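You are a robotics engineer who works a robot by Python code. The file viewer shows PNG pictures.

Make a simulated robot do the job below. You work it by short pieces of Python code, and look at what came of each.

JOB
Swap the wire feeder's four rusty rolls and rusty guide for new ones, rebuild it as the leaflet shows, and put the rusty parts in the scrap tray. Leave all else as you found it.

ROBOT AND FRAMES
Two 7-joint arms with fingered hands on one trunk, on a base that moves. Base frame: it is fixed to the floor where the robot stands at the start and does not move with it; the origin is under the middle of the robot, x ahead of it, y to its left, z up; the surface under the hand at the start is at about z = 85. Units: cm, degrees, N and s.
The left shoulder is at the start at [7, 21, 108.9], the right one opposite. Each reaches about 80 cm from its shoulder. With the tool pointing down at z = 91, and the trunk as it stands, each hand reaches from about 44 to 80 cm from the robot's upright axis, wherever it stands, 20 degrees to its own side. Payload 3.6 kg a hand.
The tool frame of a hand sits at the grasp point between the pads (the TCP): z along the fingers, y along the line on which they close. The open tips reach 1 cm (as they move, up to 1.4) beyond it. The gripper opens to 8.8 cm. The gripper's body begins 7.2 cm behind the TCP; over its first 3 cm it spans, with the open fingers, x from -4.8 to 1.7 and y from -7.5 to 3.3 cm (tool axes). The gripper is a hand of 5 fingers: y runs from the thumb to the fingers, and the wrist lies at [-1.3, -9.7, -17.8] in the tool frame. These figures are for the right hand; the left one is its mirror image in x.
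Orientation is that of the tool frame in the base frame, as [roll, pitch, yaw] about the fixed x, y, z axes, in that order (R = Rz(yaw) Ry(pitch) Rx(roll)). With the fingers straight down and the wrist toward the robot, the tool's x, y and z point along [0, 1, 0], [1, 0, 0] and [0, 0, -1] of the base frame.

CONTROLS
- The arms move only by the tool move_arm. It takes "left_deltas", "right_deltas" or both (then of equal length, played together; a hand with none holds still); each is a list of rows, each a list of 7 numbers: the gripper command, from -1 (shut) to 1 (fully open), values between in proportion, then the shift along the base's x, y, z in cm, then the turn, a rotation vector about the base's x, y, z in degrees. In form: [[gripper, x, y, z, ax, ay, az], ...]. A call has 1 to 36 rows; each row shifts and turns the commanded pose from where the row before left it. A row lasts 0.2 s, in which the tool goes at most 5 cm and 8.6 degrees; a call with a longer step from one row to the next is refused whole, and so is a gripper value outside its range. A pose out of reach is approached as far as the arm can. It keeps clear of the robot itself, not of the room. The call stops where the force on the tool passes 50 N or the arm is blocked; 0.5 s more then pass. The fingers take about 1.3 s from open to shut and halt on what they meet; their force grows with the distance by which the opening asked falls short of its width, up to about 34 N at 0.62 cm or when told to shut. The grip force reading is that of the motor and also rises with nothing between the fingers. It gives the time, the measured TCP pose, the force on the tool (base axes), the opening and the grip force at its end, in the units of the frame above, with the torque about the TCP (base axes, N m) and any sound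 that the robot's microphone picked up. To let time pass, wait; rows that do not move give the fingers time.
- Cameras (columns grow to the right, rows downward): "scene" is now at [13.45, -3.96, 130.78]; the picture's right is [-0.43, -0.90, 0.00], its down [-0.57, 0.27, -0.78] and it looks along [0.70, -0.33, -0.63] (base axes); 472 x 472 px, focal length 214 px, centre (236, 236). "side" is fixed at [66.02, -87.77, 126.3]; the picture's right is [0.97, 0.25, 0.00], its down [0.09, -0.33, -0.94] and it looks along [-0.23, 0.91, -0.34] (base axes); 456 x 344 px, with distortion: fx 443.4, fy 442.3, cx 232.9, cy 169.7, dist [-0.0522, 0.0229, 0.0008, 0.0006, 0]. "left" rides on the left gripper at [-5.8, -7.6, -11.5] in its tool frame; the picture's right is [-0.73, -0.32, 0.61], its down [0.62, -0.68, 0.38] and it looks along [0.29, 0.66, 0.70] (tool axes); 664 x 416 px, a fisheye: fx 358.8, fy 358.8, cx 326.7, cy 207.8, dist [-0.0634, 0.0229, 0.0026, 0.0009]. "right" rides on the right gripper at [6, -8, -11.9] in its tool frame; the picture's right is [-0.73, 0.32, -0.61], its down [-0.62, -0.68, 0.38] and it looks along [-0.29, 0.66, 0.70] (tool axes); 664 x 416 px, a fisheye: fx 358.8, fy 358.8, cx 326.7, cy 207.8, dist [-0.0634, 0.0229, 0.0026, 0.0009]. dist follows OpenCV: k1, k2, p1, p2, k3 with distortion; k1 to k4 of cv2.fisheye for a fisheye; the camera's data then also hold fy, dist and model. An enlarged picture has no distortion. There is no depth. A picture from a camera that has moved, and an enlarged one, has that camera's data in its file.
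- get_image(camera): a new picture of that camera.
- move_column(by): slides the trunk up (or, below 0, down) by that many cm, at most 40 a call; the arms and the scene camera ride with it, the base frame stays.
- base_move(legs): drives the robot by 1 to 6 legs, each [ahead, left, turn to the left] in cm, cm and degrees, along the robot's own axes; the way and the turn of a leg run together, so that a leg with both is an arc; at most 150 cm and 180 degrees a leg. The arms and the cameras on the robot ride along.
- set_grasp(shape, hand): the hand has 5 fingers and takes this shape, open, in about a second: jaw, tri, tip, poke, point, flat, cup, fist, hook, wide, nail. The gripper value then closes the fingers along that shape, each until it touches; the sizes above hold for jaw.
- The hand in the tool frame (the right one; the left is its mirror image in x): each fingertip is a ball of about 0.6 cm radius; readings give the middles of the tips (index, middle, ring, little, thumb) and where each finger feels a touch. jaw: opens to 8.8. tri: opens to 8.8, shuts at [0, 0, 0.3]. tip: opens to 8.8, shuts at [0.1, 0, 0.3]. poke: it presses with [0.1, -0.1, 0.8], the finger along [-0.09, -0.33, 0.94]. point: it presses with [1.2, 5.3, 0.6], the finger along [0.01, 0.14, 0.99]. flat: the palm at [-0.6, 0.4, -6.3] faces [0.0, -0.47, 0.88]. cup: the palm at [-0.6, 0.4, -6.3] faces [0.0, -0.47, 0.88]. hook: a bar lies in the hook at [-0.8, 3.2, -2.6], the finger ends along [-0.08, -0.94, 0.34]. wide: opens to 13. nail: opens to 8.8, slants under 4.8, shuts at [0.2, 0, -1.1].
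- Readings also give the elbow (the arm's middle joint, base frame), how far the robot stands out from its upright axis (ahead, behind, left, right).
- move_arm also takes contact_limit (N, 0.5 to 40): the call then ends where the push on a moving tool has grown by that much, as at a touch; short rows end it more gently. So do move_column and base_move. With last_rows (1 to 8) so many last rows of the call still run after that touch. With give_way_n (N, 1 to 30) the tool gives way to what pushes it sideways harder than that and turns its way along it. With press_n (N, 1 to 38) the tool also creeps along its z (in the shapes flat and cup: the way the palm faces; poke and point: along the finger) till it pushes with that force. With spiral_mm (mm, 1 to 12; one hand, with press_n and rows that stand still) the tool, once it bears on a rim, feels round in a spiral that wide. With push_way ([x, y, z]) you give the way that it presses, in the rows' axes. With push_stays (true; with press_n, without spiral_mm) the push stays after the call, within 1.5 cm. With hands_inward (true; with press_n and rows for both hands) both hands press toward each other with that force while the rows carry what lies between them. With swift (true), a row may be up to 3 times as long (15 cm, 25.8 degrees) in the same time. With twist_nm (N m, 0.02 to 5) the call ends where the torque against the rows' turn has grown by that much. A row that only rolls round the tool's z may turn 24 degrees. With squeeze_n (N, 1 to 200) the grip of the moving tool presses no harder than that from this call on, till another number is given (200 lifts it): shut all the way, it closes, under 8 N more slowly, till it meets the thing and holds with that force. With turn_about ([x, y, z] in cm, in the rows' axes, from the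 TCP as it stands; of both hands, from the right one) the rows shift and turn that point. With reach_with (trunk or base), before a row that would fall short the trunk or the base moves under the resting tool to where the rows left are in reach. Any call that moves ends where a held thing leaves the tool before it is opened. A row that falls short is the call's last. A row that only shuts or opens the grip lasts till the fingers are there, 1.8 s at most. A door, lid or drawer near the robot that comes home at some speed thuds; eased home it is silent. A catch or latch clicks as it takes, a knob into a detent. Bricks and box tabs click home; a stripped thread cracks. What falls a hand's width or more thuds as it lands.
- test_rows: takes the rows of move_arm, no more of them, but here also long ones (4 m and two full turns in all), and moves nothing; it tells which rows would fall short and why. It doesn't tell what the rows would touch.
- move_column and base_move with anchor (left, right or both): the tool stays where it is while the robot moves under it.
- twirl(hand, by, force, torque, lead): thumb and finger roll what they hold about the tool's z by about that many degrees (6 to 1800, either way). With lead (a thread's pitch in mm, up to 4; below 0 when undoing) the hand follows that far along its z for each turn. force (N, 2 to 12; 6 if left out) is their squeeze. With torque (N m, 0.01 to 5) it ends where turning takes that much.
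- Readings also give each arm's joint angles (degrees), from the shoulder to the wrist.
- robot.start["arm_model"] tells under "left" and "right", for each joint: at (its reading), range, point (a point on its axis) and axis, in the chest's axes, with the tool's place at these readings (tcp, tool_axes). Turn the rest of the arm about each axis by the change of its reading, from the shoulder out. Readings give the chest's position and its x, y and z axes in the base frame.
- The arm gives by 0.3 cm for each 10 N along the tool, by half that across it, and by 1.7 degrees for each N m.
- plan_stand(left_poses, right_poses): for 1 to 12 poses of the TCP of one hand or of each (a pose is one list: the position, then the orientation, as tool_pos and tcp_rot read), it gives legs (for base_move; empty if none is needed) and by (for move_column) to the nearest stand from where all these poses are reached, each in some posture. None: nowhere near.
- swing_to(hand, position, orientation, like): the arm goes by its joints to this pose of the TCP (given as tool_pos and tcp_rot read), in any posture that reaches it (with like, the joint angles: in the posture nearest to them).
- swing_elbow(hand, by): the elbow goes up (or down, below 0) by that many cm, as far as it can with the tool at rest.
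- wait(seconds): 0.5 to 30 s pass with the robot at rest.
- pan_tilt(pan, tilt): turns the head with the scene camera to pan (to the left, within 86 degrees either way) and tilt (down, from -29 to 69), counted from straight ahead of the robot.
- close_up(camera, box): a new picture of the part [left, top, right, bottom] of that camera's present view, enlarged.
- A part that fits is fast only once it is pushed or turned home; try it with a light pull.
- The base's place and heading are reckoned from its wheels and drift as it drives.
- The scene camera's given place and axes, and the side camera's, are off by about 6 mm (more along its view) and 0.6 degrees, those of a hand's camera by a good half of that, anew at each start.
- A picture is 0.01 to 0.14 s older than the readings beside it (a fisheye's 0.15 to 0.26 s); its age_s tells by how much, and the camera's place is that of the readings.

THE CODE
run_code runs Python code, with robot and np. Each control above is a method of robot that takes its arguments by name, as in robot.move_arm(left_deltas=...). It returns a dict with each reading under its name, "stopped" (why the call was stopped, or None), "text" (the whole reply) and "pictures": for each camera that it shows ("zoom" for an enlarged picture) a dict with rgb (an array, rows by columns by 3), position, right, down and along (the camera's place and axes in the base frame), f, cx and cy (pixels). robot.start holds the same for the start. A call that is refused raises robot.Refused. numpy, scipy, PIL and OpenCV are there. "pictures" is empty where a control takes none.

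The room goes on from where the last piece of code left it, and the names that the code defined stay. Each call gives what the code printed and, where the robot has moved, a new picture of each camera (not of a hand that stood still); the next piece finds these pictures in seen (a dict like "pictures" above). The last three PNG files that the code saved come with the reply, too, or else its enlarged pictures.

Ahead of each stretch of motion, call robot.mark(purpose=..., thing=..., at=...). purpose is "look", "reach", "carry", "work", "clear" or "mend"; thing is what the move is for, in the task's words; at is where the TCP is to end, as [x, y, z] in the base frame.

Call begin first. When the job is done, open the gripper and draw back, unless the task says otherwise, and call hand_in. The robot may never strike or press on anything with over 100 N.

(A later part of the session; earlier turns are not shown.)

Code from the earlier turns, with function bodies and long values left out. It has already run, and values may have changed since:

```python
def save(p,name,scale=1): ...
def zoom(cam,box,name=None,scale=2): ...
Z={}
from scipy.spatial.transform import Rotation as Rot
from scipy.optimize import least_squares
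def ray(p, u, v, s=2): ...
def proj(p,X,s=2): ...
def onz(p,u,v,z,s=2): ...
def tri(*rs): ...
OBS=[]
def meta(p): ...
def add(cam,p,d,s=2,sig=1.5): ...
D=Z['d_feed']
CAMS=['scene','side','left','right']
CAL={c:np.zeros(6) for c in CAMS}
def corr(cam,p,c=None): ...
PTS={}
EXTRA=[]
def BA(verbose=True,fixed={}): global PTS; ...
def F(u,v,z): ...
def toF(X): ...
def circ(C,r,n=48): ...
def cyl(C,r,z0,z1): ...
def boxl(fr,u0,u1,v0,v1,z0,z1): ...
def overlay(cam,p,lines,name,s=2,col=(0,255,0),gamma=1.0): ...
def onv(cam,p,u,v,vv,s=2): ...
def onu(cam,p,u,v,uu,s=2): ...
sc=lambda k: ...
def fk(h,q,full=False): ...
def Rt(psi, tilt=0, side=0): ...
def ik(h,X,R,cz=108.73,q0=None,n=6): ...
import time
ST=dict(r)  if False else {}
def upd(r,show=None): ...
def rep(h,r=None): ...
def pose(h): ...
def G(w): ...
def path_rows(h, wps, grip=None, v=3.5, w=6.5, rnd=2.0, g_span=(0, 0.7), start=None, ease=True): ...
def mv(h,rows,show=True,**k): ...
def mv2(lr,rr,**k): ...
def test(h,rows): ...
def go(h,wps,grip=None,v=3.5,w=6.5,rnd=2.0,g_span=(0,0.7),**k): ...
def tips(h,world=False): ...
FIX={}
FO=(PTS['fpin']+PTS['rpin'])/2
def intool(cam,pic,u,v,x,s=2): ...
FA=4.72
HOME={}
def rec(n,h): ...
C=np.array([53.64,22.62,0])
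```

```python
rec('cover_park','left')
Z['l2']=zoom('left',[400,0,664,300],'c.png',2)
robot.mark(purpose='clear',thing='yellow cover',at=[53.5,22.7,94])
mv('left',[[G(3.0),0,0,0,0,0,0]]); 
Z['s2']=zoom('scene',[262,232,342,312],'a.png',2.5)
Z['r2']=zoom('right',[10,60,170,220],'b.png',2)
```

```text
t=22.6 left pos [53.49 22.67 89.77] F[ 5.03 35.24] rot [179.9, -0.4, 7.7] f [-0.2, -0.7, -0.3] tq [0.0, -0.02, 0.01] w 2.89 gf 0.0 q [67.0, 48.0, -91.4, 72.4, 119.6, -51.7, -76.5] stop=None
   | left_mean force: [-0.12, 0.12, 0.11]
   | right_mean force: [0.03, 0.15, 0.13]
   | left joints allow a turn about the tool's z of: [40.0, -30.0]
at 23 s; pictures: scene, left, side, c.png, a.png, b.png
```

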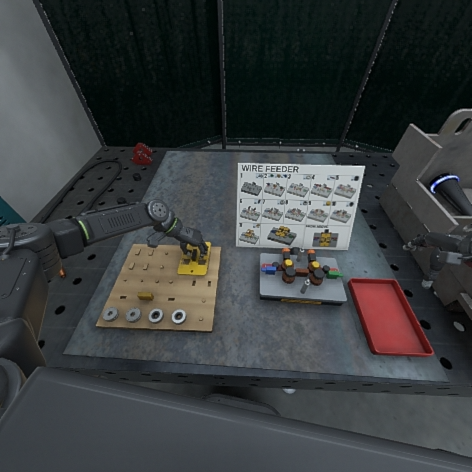

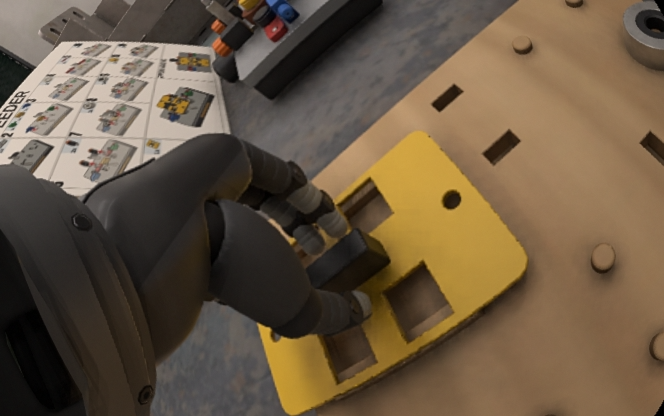

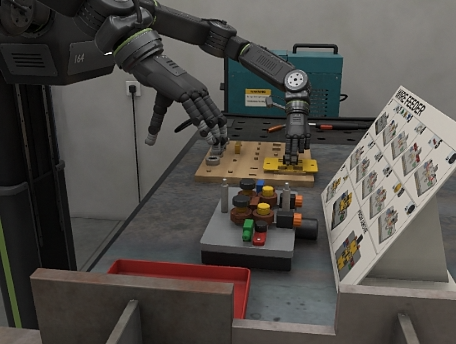

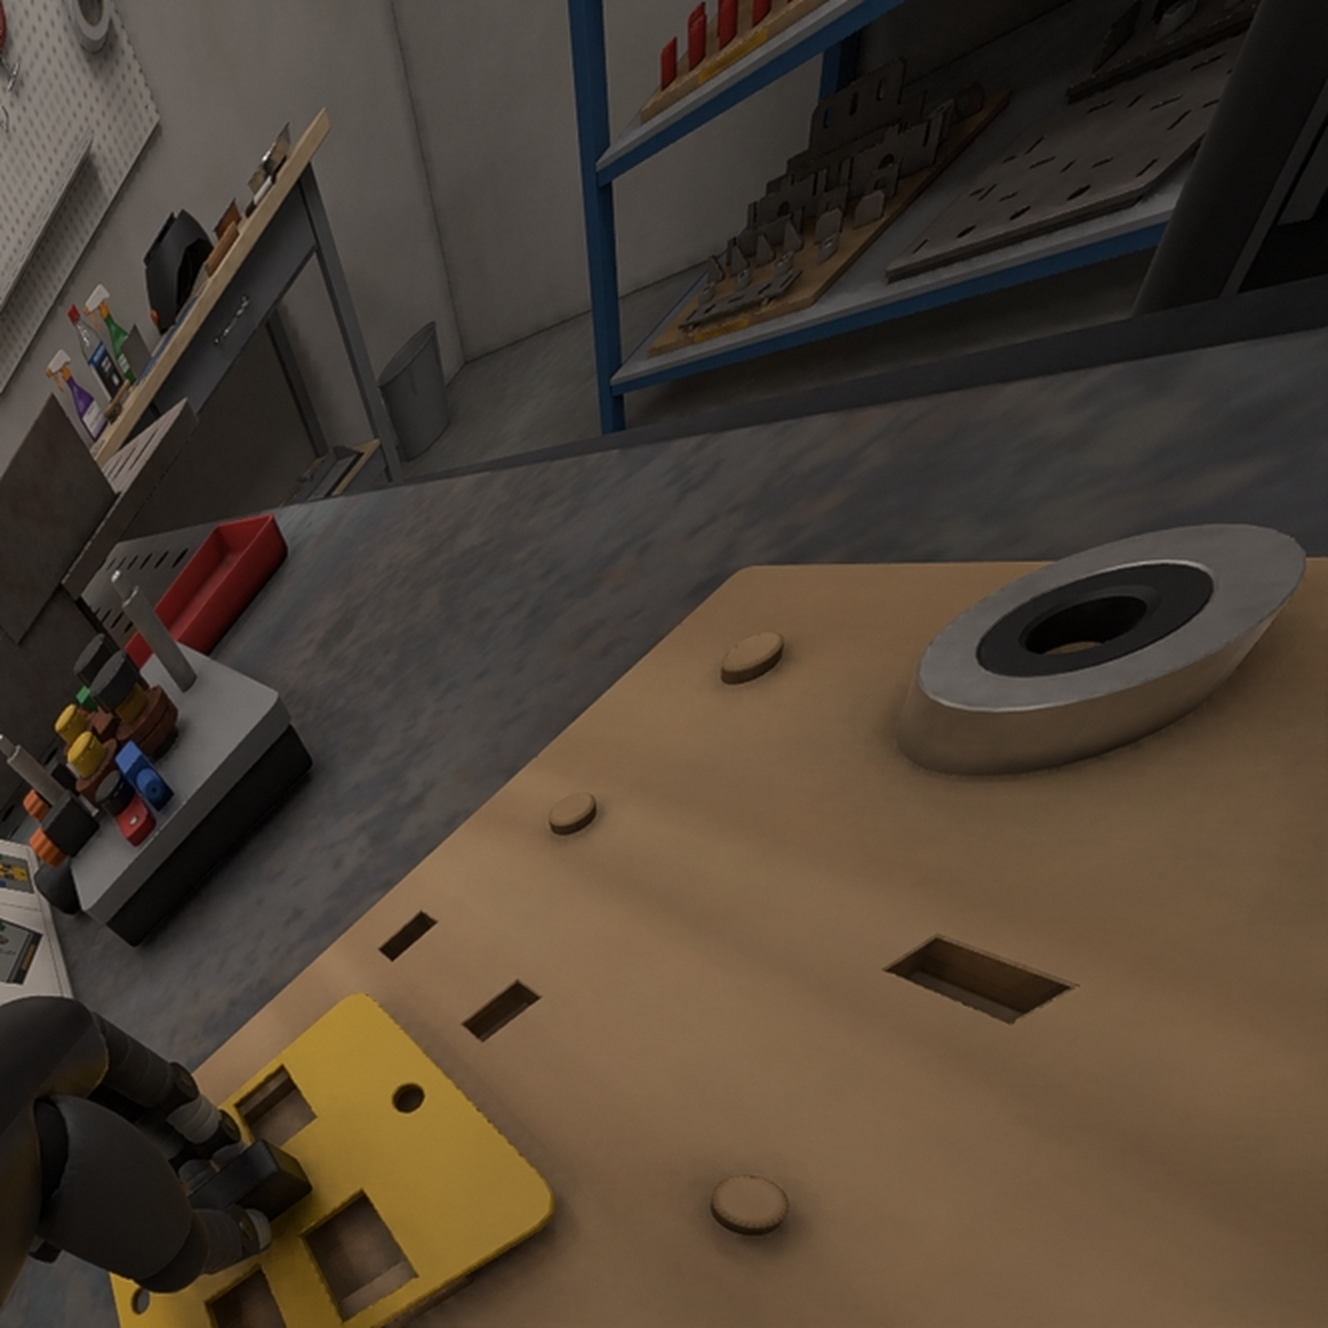

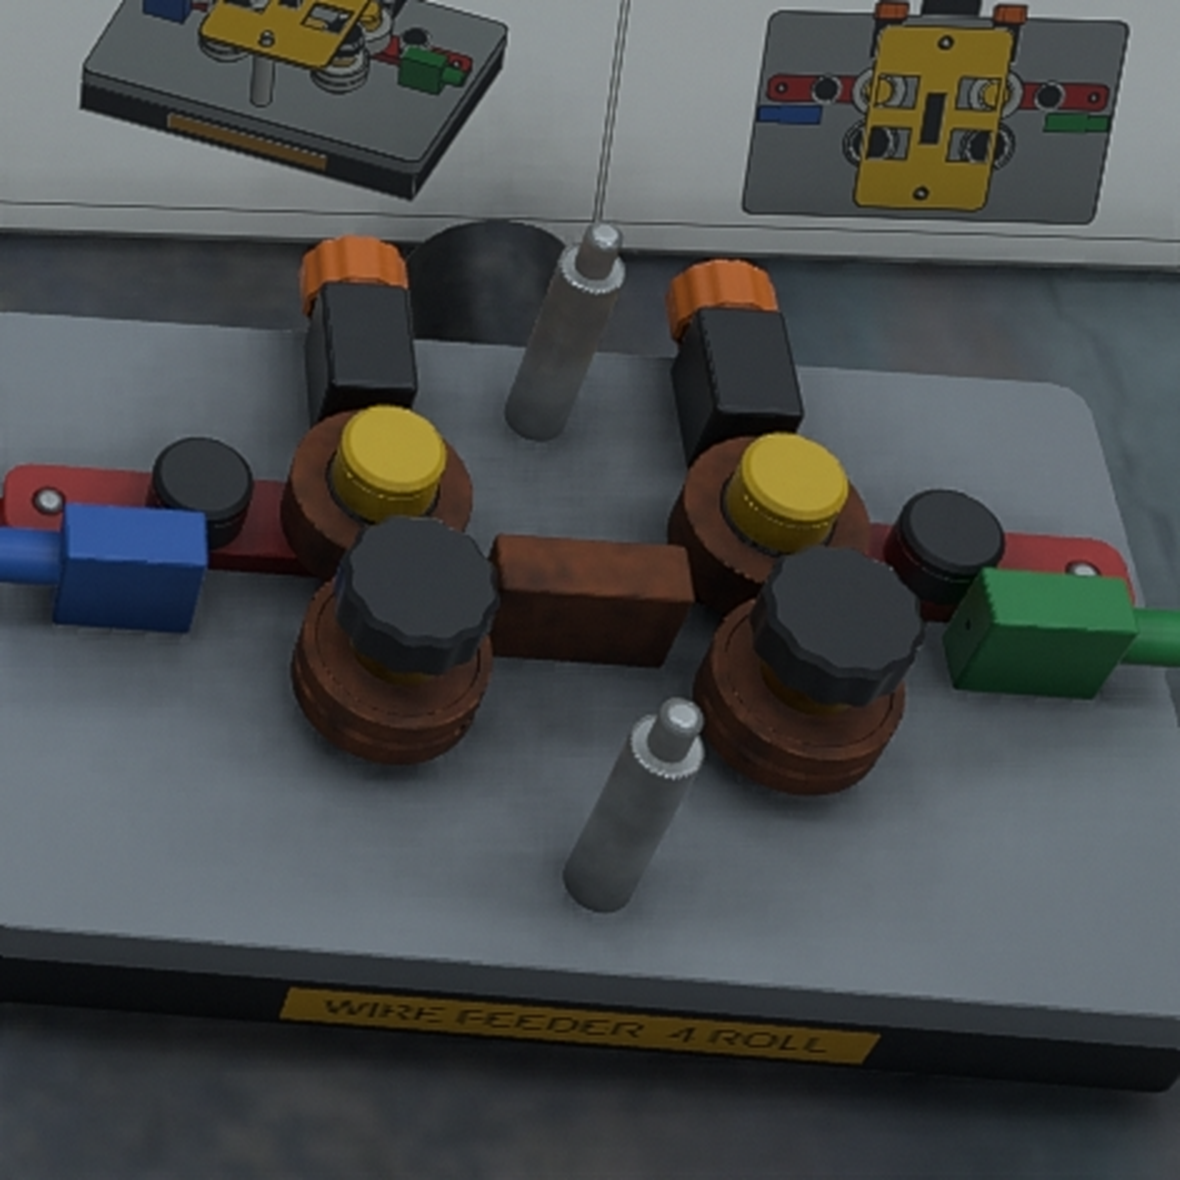

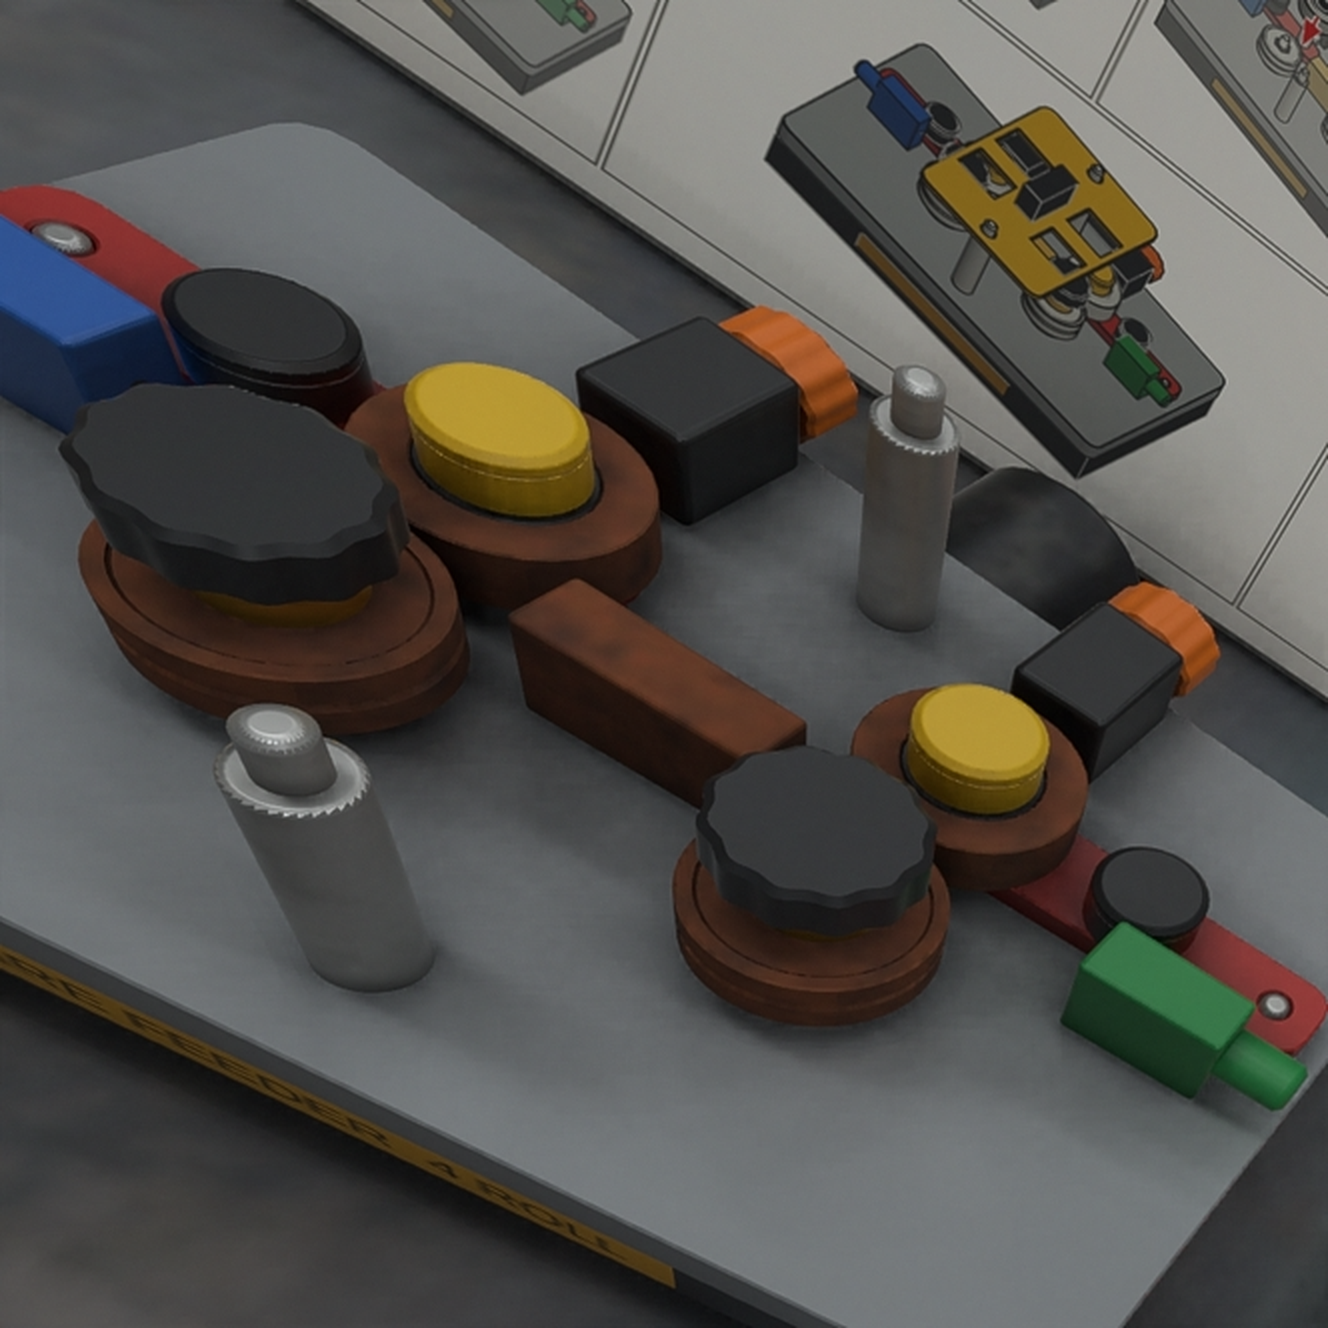

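```python
add('left',Z['cov0'],dict(fpin=(747,291),rpin=(128,789),rap=(314,306),lbc=(736,1241),RFfr=(485,247),RFfl=(566,369),LFfr=(673,524),LFrr=(526,637),LFrl=(633,838),LFfl=(808,723),LRfr=(440,705),LRrr=(310,798),LRrl=(384,1005),LRfl=(531,906)),sig=2)
add('left',Z['l2'],dict(pegD1=(572,809),pegD2=(751,653),slotR=(408,935),slotL=(502,1010),slotG=(977,976),pegB1=(749,1199),fpin=(117,575),lap=(133,820)),sig=2)
add('scene',Z['s2'],dict(fpin=(681,714),rpin=(603,236),lap=(48,498),rap=(1083,572),lbc=(202,476),rbc=(952,530),ycL=(394,445),ycR=(795,474),knL=(422,583),knR=(845,612),
   ogRL=(494,534),ogRR=(687,546),ogFR=(695,600),ogFL=(499,586),tLfl=(327,387),tLfr=(417,390),tLrl=(322,282),tLrr=(409,286),tRfl=(714,415),tRfr=(803,419),tRrl=(695,306),tRrr=(781,309)),s=2.5,sig=2)
add('right',Z['r2'],dict(fpin=(271,722),rpin=(917,378),lap=(62,236),rap=(1274,1003),lbc=(260,319),rbc=(1150,889),ycL=(495,414),ycR=(980,729),knL=(227,463),knR=(817,820),
   ogRL=(576,578),ogRR=(807,724),ogFL=(509,616),tLfl=(575,373),tLfr=(680,442),tLrl=(701,315),tLrr=(798,383),tRfl=(1012,673),tRfr=(1100,726),tRrl=(1099,600),tRrr=(1182,655)),sig=2)
add('side',D,dict(ycR=(722,470),knR=(470,387)),s=3,sig=2)
CAL={c:np.append(CAL[c][:6],0.0) for c in CAMS}
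def corr(cam,p,c=None):
    c=CAL[cam] if c is None else c
    q=dict(p); M=np.stack([p['right'],p['down'],p['along']],1)
    U,_,Vt=np.linalg.svd(M); M=U@Vt
    q['position']=p['position']+M@c[:3]
    M2=M@Rot.from_rotvec(np.radians(c[3:6])).as_matrix()
    q['right'],q['down'],q['along']=M2.T
    q['f']=p['f']*(1+c[6]/100); q['fy']=p.get('fy',p['f'])*(1+c[6]/100)
    return q
def BA(verbose=True):
    global PTS,FO,FA
    fixed=FIX
    cnt={}
    for o in OBS: cnt[o[2]]=cnt.get(o[2],0)+1
    names=sorted(n for n,c in cnt.items() if c>=2 and n not in fixed)
    obs=[o for o in OBS if o[2] in names or o[2] in fixed]
    X0=[tri(*[ray(corr(o[0],o[1]),o[3],o[4],o[5]) for o in obs if o[2]==n])[0] for n in names]
    groups={}
    for o in obs: groups.setdefault(id(o[1]),[]).append(o)
    gl=list(groups.values()); ng=len(gl)
    def unpack(x):
        cal={c:x[7*i:7*i+7] for i,c in enumerate(CAMS)}
        P=dict(zip(names,x[28+3*ng:].reshape(-1,3))); P.update(fixed); return cal,P,x[28:28+3*ng].reshape(-1,3)
    def f(x):
        cal,P,gr=unpack(x); r=[]
        for g,e in zip(gl,gr):
            c=cal[g[0][0]].copy(); c[3:6]+=e
            uv=proj(corr(g[0][0],g[0][1],c),[P[o[2]] for o in g],g[0][5])
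            r.append(((uv-np.array([[o[3],o[4]] for o in g]))/np.array([[o[6]] for o in g])).ravel())
            r.append(e/(0.02 if g[0][0]=='side' else 0.1))
        for c in CAMS:
            sp=0.5 if c in('scene','side') else 0.3
            r.append(cal[c]/np.array([sp,sp,sp*2,sp,sp,sp,0.7]))
        for e in EXTRA: r.append(np.atleast_1d(e(cal,P)))
        return np.concatenate(r)
    x0=np.concatenate([np.concatenate([CAL[c] for c in CAMS]),np.zeros(3*ng),np.ravel(X0)])
    s=least_squares(f,x0,loss='soft_l1',f_scale=2,max_nfev=15)
    cal,P,gr=unpack(s.x); CAL.update({c:v.copy() for c,v in cal.items()}); PTS=P
    FO=(P['fpin']+P['rpin'])/2; d=P['lap']-P['rap']; FA=np.degrees(np.arctan2(d[1],d[0]))-90
    if verbose:
        print('rms',np.sqrt(np.mean(s.fun**2)),'FO',FO,'FA',FA)
        for c in CAMS: print(c,CAL[c])
        for g,e_ in zip(gl,gr):
          for o in g:
            c=CAL[o[0]].copy(); c[3:6]+=e_
            e=proj(corr(o[0],o[1],c),P[o[2]],o[5])[0]-[o[3],o[4]]
            if np.linalg.norm(e)>3*o[6]: print('  big',o[0],o[2],e)
    return P
t0=time.time(); P=BA(); print(time.time()-t0)
for n,v in P.items():
    if n[:2] not in('LF','LR','RF','RR','t1'): print(n,v,toF(v)[:2])
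```

```text
rms 0.7983973883612877 FO [ 51.41 -12.87  96.73] FA 4.851955815780286
scene [-0.35 -0.04 -1.05 -0.59  0.38  0.1  -0.71]
side [ 0.02  0.21  0.02  0.39  0.25 -0.16 -0.19]
left [-0.12  0.26 -1.23  0.15  0.18  0.61 -0.18]
right [-0.36  0.04 -0.03  0.3   0.2  -0.01 -0.1 ]
  big side LFfr [-4.66 -0.86]
  big left t1i [15.55 -2.92]
  big left lbc [ 2.84 21.59]
10.220280408859253
P2 [32.83 21.24 88.85] [-15.63  35.56]
bFR [30.9  11.28 87.21] [-18.4  25.8]
bRL [56.39 47.91 87.15] [10.1  60.14]
bRR [60.56 15.12 87.24] [11.48 27.12]
fpin [ 45.64 -13.38  96.74] [-5.8  -0.02]
gTfl [36.03 35.07 89.99] [-11.27  49.07]
gTfr [36.53 31.27 90.  ] [-11.1   45.24]
gTrl [37.34 35.29 89.96] [-9.95 49.18]
gTrr [37.85 31.37 90.01] [-9.77 45.23]
knL [48.96 -8.86 95.04] [-2.1  4.2]
knR [ 49.77 -17.23  94.89] [-2.01 -4.2 ]
lap [52.46 -1.5  90.87] [ 2.01 11.24]
lbc [52.71 -4.7  92.21] [1.99 8.03]
ogFL [ 50.67 -10.93  92.63] [-0.58  2.  ]
ogRL [ 51.94 -10.83  92.69] [0.7  1.99]
ogRR [ 52.23 -14.84  92.78] [ 0.65 -2.03]
pegA1 [54.18 33.72 87.95] [ 6.7  46.19]
pegA2 [48.25 33.   87.83] [ 0.73 45.98]
pegB1 [43.44 27.95 87.91] [-4.49 41.34]
pegB2 [42.87 32.46 87.87] [-4.68 45.89]
pegC1 [42.23 37.43 87.88] [-4.89 50.9 ]
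pegC2 [41.53 42.92 87.82] [-5.13 56.43]
pegD1 [39.19 15.81 87.67] [-9.76 29.61]
pegD2 [33.64 15.1  87.63] [-15.34  29.37]
railLf [49.1  26.49 88.03] [ 1.02 39.42]
railLr [56.97 27.58 88.  ] [ 8.96 39.84]
railRf [50.23 17.8  87.99] [ 1.41 30.66]
railRr [58.08 18.91 87.94] [ 9.34 31.1 ]
rap [ 54.36 -23.87  90.88] [  2.01 -11.2 ]
rbc [ 54.12 -20.66  92.12] [ 2.04 -7.99]
rpin [ 57.19 -12.37  96.72] [5.8  0.02]
slotG [37.88 25.77 87.25] [-10.21  39.65]
slotL [44.37 20.55 87.22] [-4.19 33.89]
slotR [45.03 15.59 87.21] [-3.95 28.9 ]
tLfl [55.48 -7.31 92.37] [4.53 5.2 ]
tLfr [55.57 -9.24 92.55] [4.45 3.27]
tLrl [58.27 -7.11 92.53] [7.32 5.16]
tLrr [58.38 -9.04 92.64] [7.26 3.23]
tRfl [ 56.15 -15.75  92.33] [ 4.48 -3.26]
tRfr [ 56.31 -17.63  92.48] [ 4.48 -5.15]
tRrl [ 58.98 -15.45  92.5 ] [ 7.32 -3.21]
tRrr [ 59.2  -17.35  92.53] [ 7.38 -5.12]
ycL [53.02 -8.52 93.81] [1.97 4.2 ]
ycR [ 53.76 -16.91  93.78] [ 2.   -4.22]
at 23 s; pictures: none, as the robot has not moved
```

```python
OBS[:]=[o for o in OBS if not(o[0]=='left' and o[2]=='lbc' and o[3]==736)]
def mark(purpose,thing,at): robot.mark(purpose=purpose,thing=thing,at=[round(float(x),1) for x in at])
def touch(h): print('tips',tips(h)[[0,1,4]].tolist(),'touch',ST.get(h+'_touch'))
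p,_=pose('left'); T=F(-2,4.2,94.65)
mark('reach','left black knob',T)
go('left',[(p+[0,0,5.5],None),(F(-1,14,100),Rt(FA-65)),(F(-2,4.2,100),Rt(FA-60)),(T,None)],G(3.8),g_span=(0.2,0.7))
Z['l3']=zoom('left',[250,150,470,370],'a.png',1.5)
```

```text
t=26.9 left pos [49.17 -8.84 94.58] F[-1.89  4.21] rot [-179.9, 0.0, 34.7] f [-0.7, 0.1, -0.3] tq [0.02, -0.03, -0.02] w 3.66 gf 0.0 q [77.0, 16.3, -102.3, 92.3, 55.1, -42.3, 35.7] stop=None
   | left joints allow a turn about the tool's z of: [90.0, -110.0]
at 27 s; pictures: scene, left, side, a.png
```

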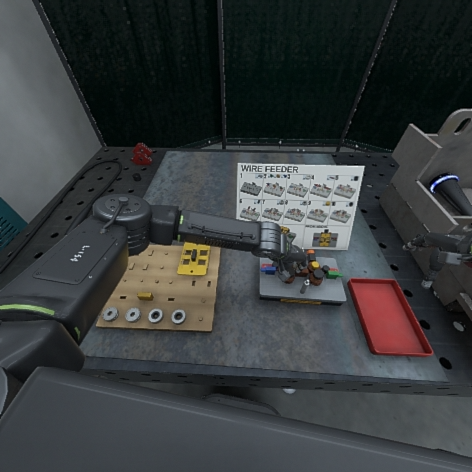

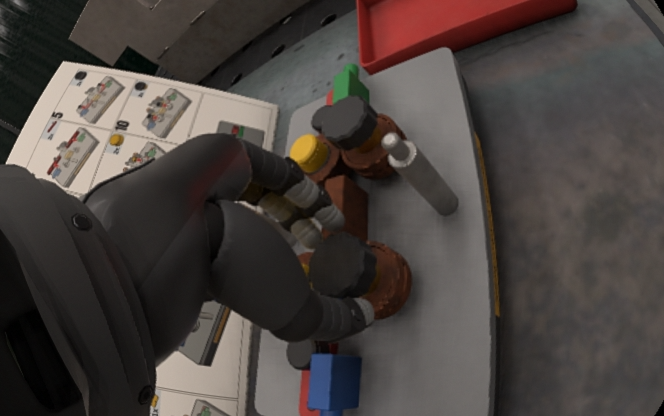

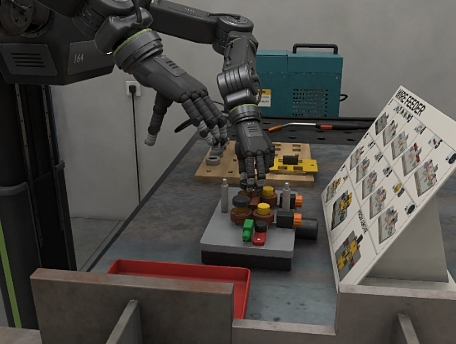

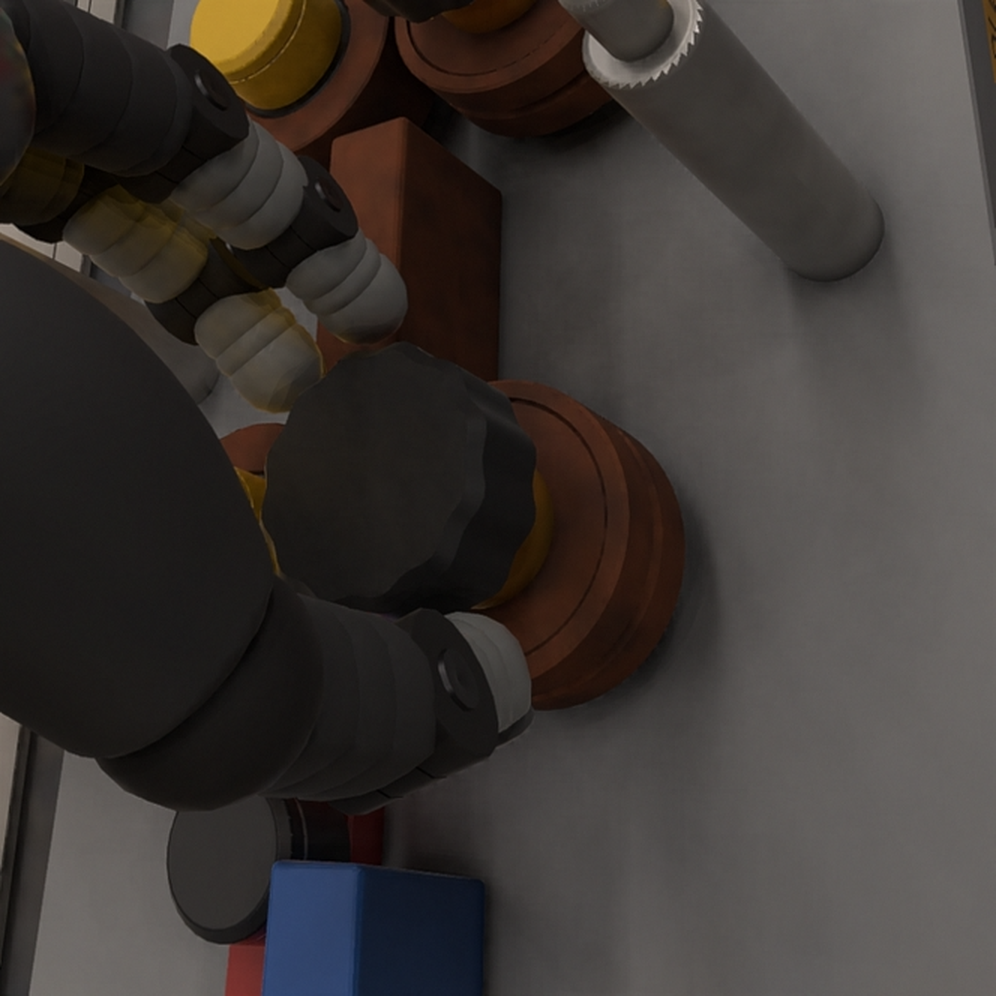

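```python
mv('left',[[-1,0,0,0,0,0,0]],squeeze_n=22); touch('left')
def model(knobs=True,caps=True,rolls=True):
    L=[]
    for s in (1,-1):
        if rolls:
            for u in (2,-2): L+=cyl(F(u,4.2*s,0),1.98,90.8,92.4)
        if knobs: L+=cyl(F(-2,4.2*s,0),1.6,93.75,94.95)
        if caps: L+=cyl(F(2,4.2*s,0),1.1,92.4,93.8)
        L+=cyl(F(5.8*s,0,0),0.7,90,95.7); L+=[np.array([F(5.8*s,0,96.72)])]
        L+=cyl(F(2,8*s,0),1.1,90.8,92.15)
    L+=boxl(F,-.65,.65,-2,2,90,92.75)
    return L
def tipm(h): return [np.array([t]) for t in tips(h,True)[[0,1,4]]]
Z['knL0']=zoom('left',[250,150,470,370]); overlay('left',Z['knL0'],model()+tipm('left'),'a.png',1.5)
z=zoom('side',[215,165,300,235]); overlay('side',z,model()+tipm('left'),'b.png',2.5,gamma=0.7)
```

```text
t=28.5 left pos [49.19 -8.85 94.57] F[-1.87  4.19] rot [-179.9, 0.0, 34.7] f [1.8, 0.1, 0.4] tq [0.01, 0.0, 0.0] w 2.09 gf 16.1 q [77.0, 16.2, -102.3, 92.3, 55.1, -42.3, 35.6] stop=None
   | left_mean force: [0.58, -0.48, -0.19]
   | left_touch: [[-0.72, 1.39, 0.41], [0.6, 1.38, 0.27], -, -, [0.05, -1.58, 0.16]]
   | right_mean force: [-0.16, -0.19, -0.04]
   | left joints allow a turn about the tool's z of: [90.0, -110.0]
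tips [[-0.88, 1.79, 0.43], [0.88, 1.64, 0.33], [0.06, -1.96, 0.21]] touch [[-0.72, 1.39, 0.41], [0.6, 1.38, 0.27], None, None, [0.05, -1.58, 0.16]]
at 28 s; pictures: scene, left, side, a.png, b.png
```

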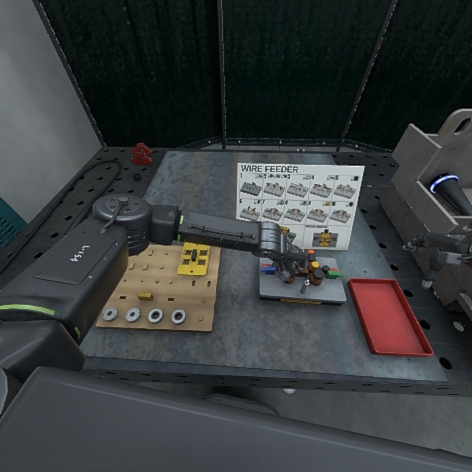

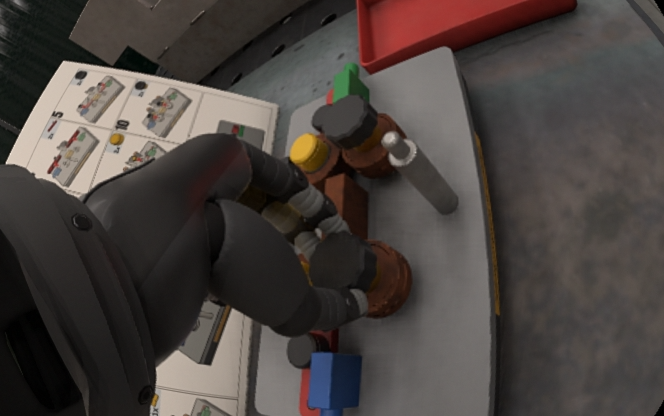

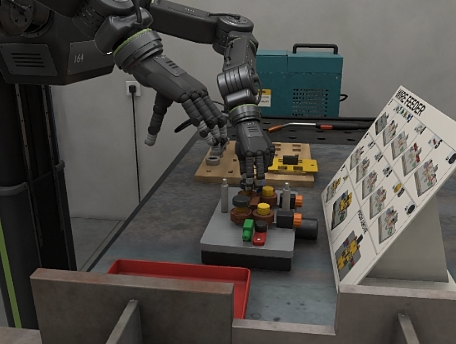

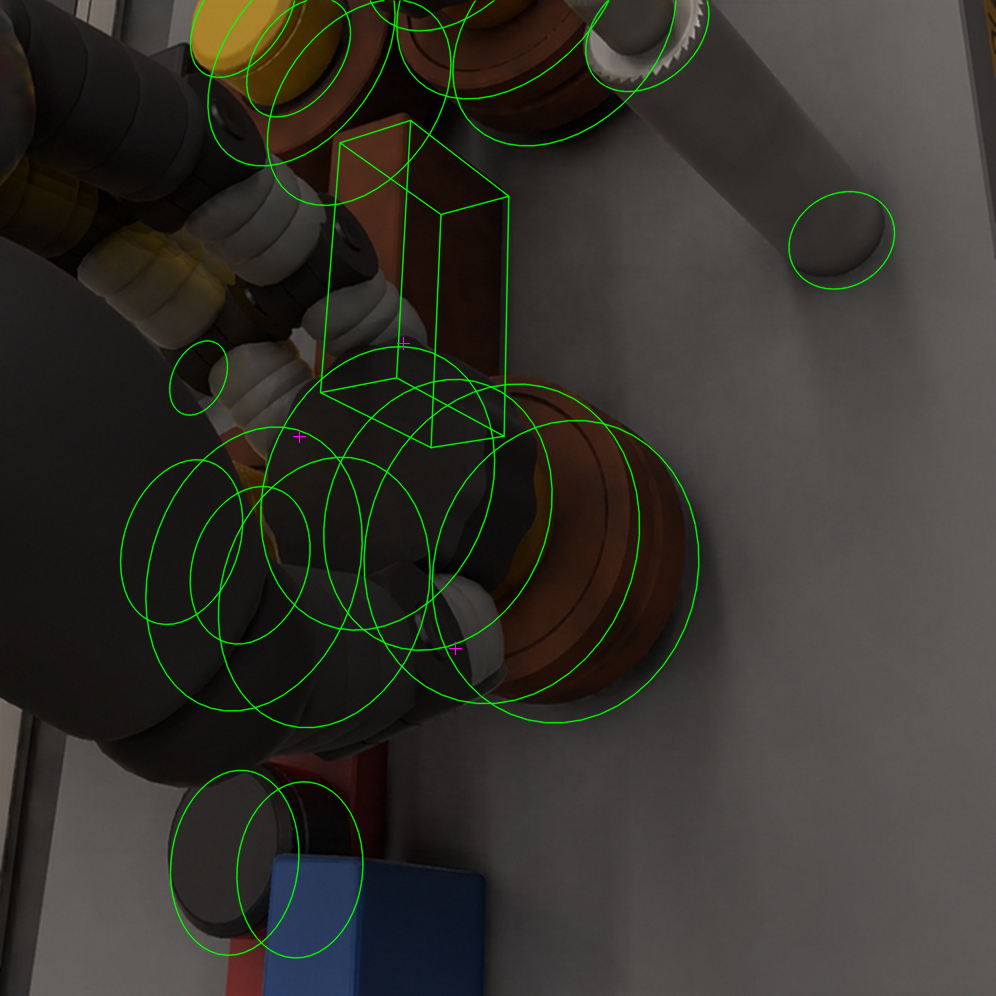

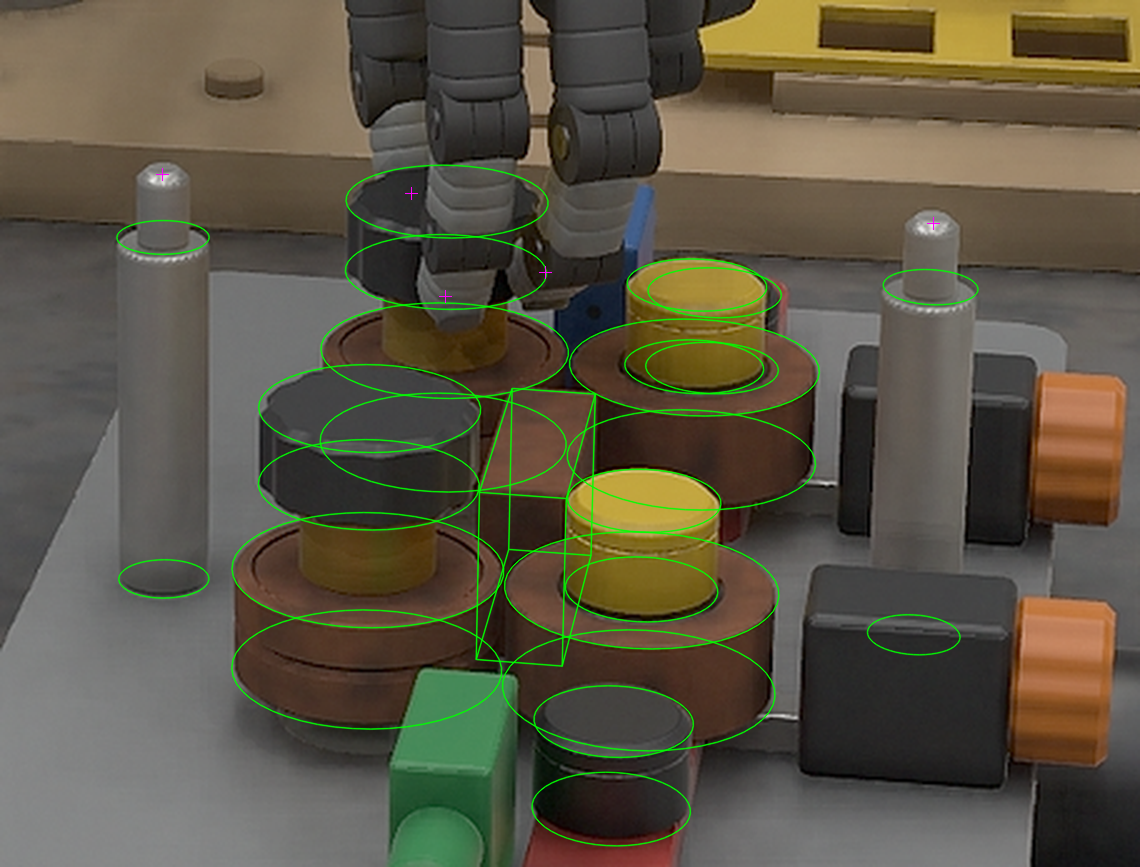

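```python
rec('knobL','left')
PK={'knobL':np.array([44.0,4.5,0]),'capL':np.array([38.5,3.0,0])}
mark('carry','left black knob',[44,4.5,87.6])
mv('left',[[-1,0,0,0.25,0,0,0]]*4+[[-1,0,0,0.5,0,0,0]]*3,contact_limit=18); touch('left')
Z['knL1']=zoom('left',[250,150,470,370],'a.png',1.5)
z=zoom('side',[215,165,300,235],'b.png',2.5)
```

```text
t=30.0 left pos [49.14 -8.79 94.63] F[-1.92  4.26] rot [179.9, 0.0, 34.8] f [1.0, 1.6, -3.2] tq [-0.04, -0.06, 0.03] w 1.94 gf 22.4 q [77.4, 16.2, -102.8, 92.5, 54.8, -42.0, 36.3] stop=stopped in row 5 (left hand): the force on the tool changed by as much as was asked; the commanded pose now lies on the row's line, as far along as the tool got
   | left_touch: [[-0.74, 1.32, 0.42], [0.56, 1.14, 0.5], -, -, [0.08, -1.54, 0.21]]
   | left joints allow a turn about the tool's z of: [90.0, -110.0]
   | stopped in row 5 (left hand): the force on the tool changed by as much as was asked; the commanded pose now lies on the row's line, as far along as the tool got
tips [[-0.88, 1.79, 0.43], [0.91, 1.49, 0.33], [0.05, -1.92, 0.24]] touch [[-0.74, 1.32, 0.42], [0.56, 1.14, 0.5], None, None, [0.08, -1.54, 0.21]]
at 30 s; pictures: scene, side, a.png, b.png
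```

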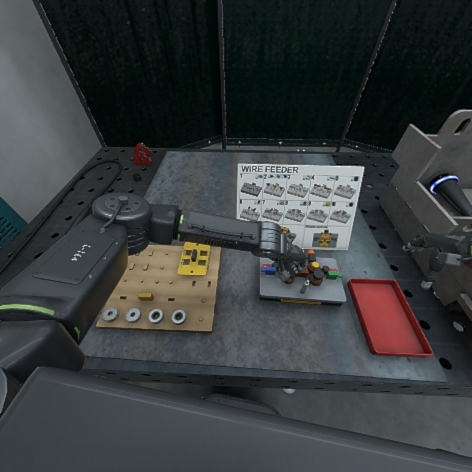

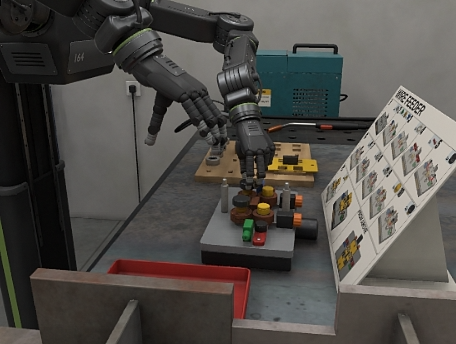

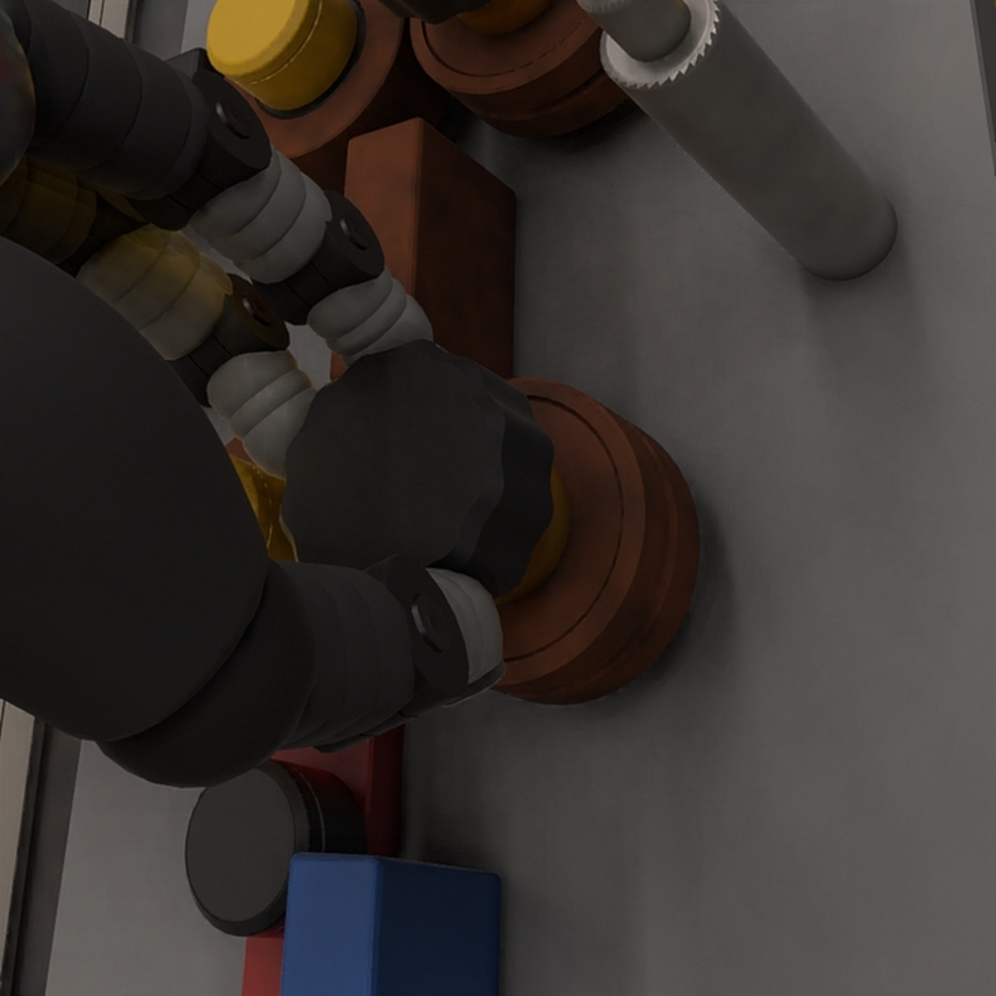

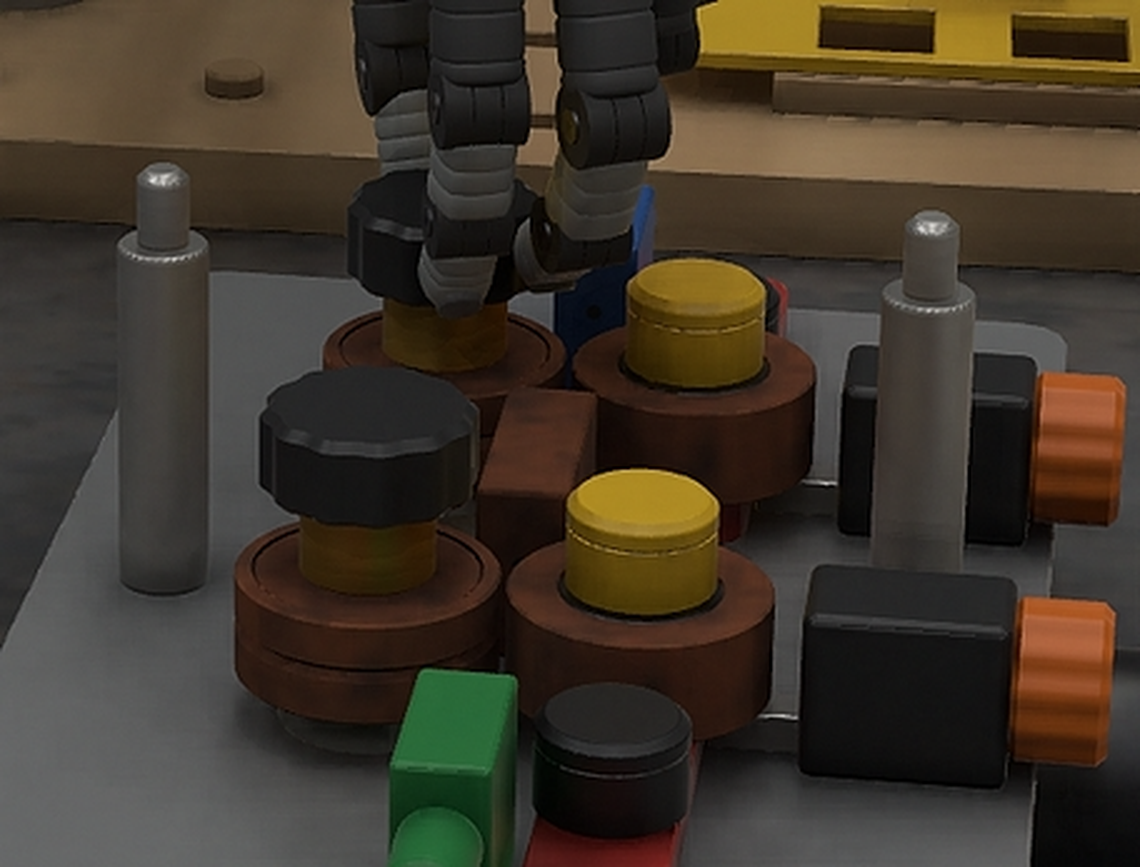

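```python
mark('work','left black knob',pose('left')[0])
mv('left',[[-1,0,0,-0.08,0,0,3]]+[[-1,0,0,0,0,0,4]]*7,twist_nm=0.3); touch('left')
Z['knL2']=zoom('left',[250,150,470,370],'a.png',1.5)
z=zoom('side',[215,165,300,235],'b.png',2.5)
```

```text
t=32.2 left pos [49.08 -8.71 94.75] F[-1.97  4.34] rot [179.9, 0.1, 65.9] f [0.3, 2.7, 0.6] tq [0.02, 0.0, 0.01] w 1.94 gf 22.6 q [72.1, 12.6, -97.9, 96.3, 35.2, -66.0, 73.2] stop=None
   | left_touch: [[-0.81, 1.44, 0.39], [0.63, 1.15, 0.42], -, -, [0.07, -1.54, 0.17]]
   | left joints allow a turn about the tool's z of: [120.0, -80.0]
tips [[-0.88, 1.79, 0.43], [0.91, 1.49, 0.33], [0.05, -1.92, 0.24]] touch [[-0.81, 1.44, 0.39], [0.63, 1.15, 0.42], None, None, [0.07, -1.54, 0.17]]
at 32 s; pictures: scene, left, side, a.png, b.png
```

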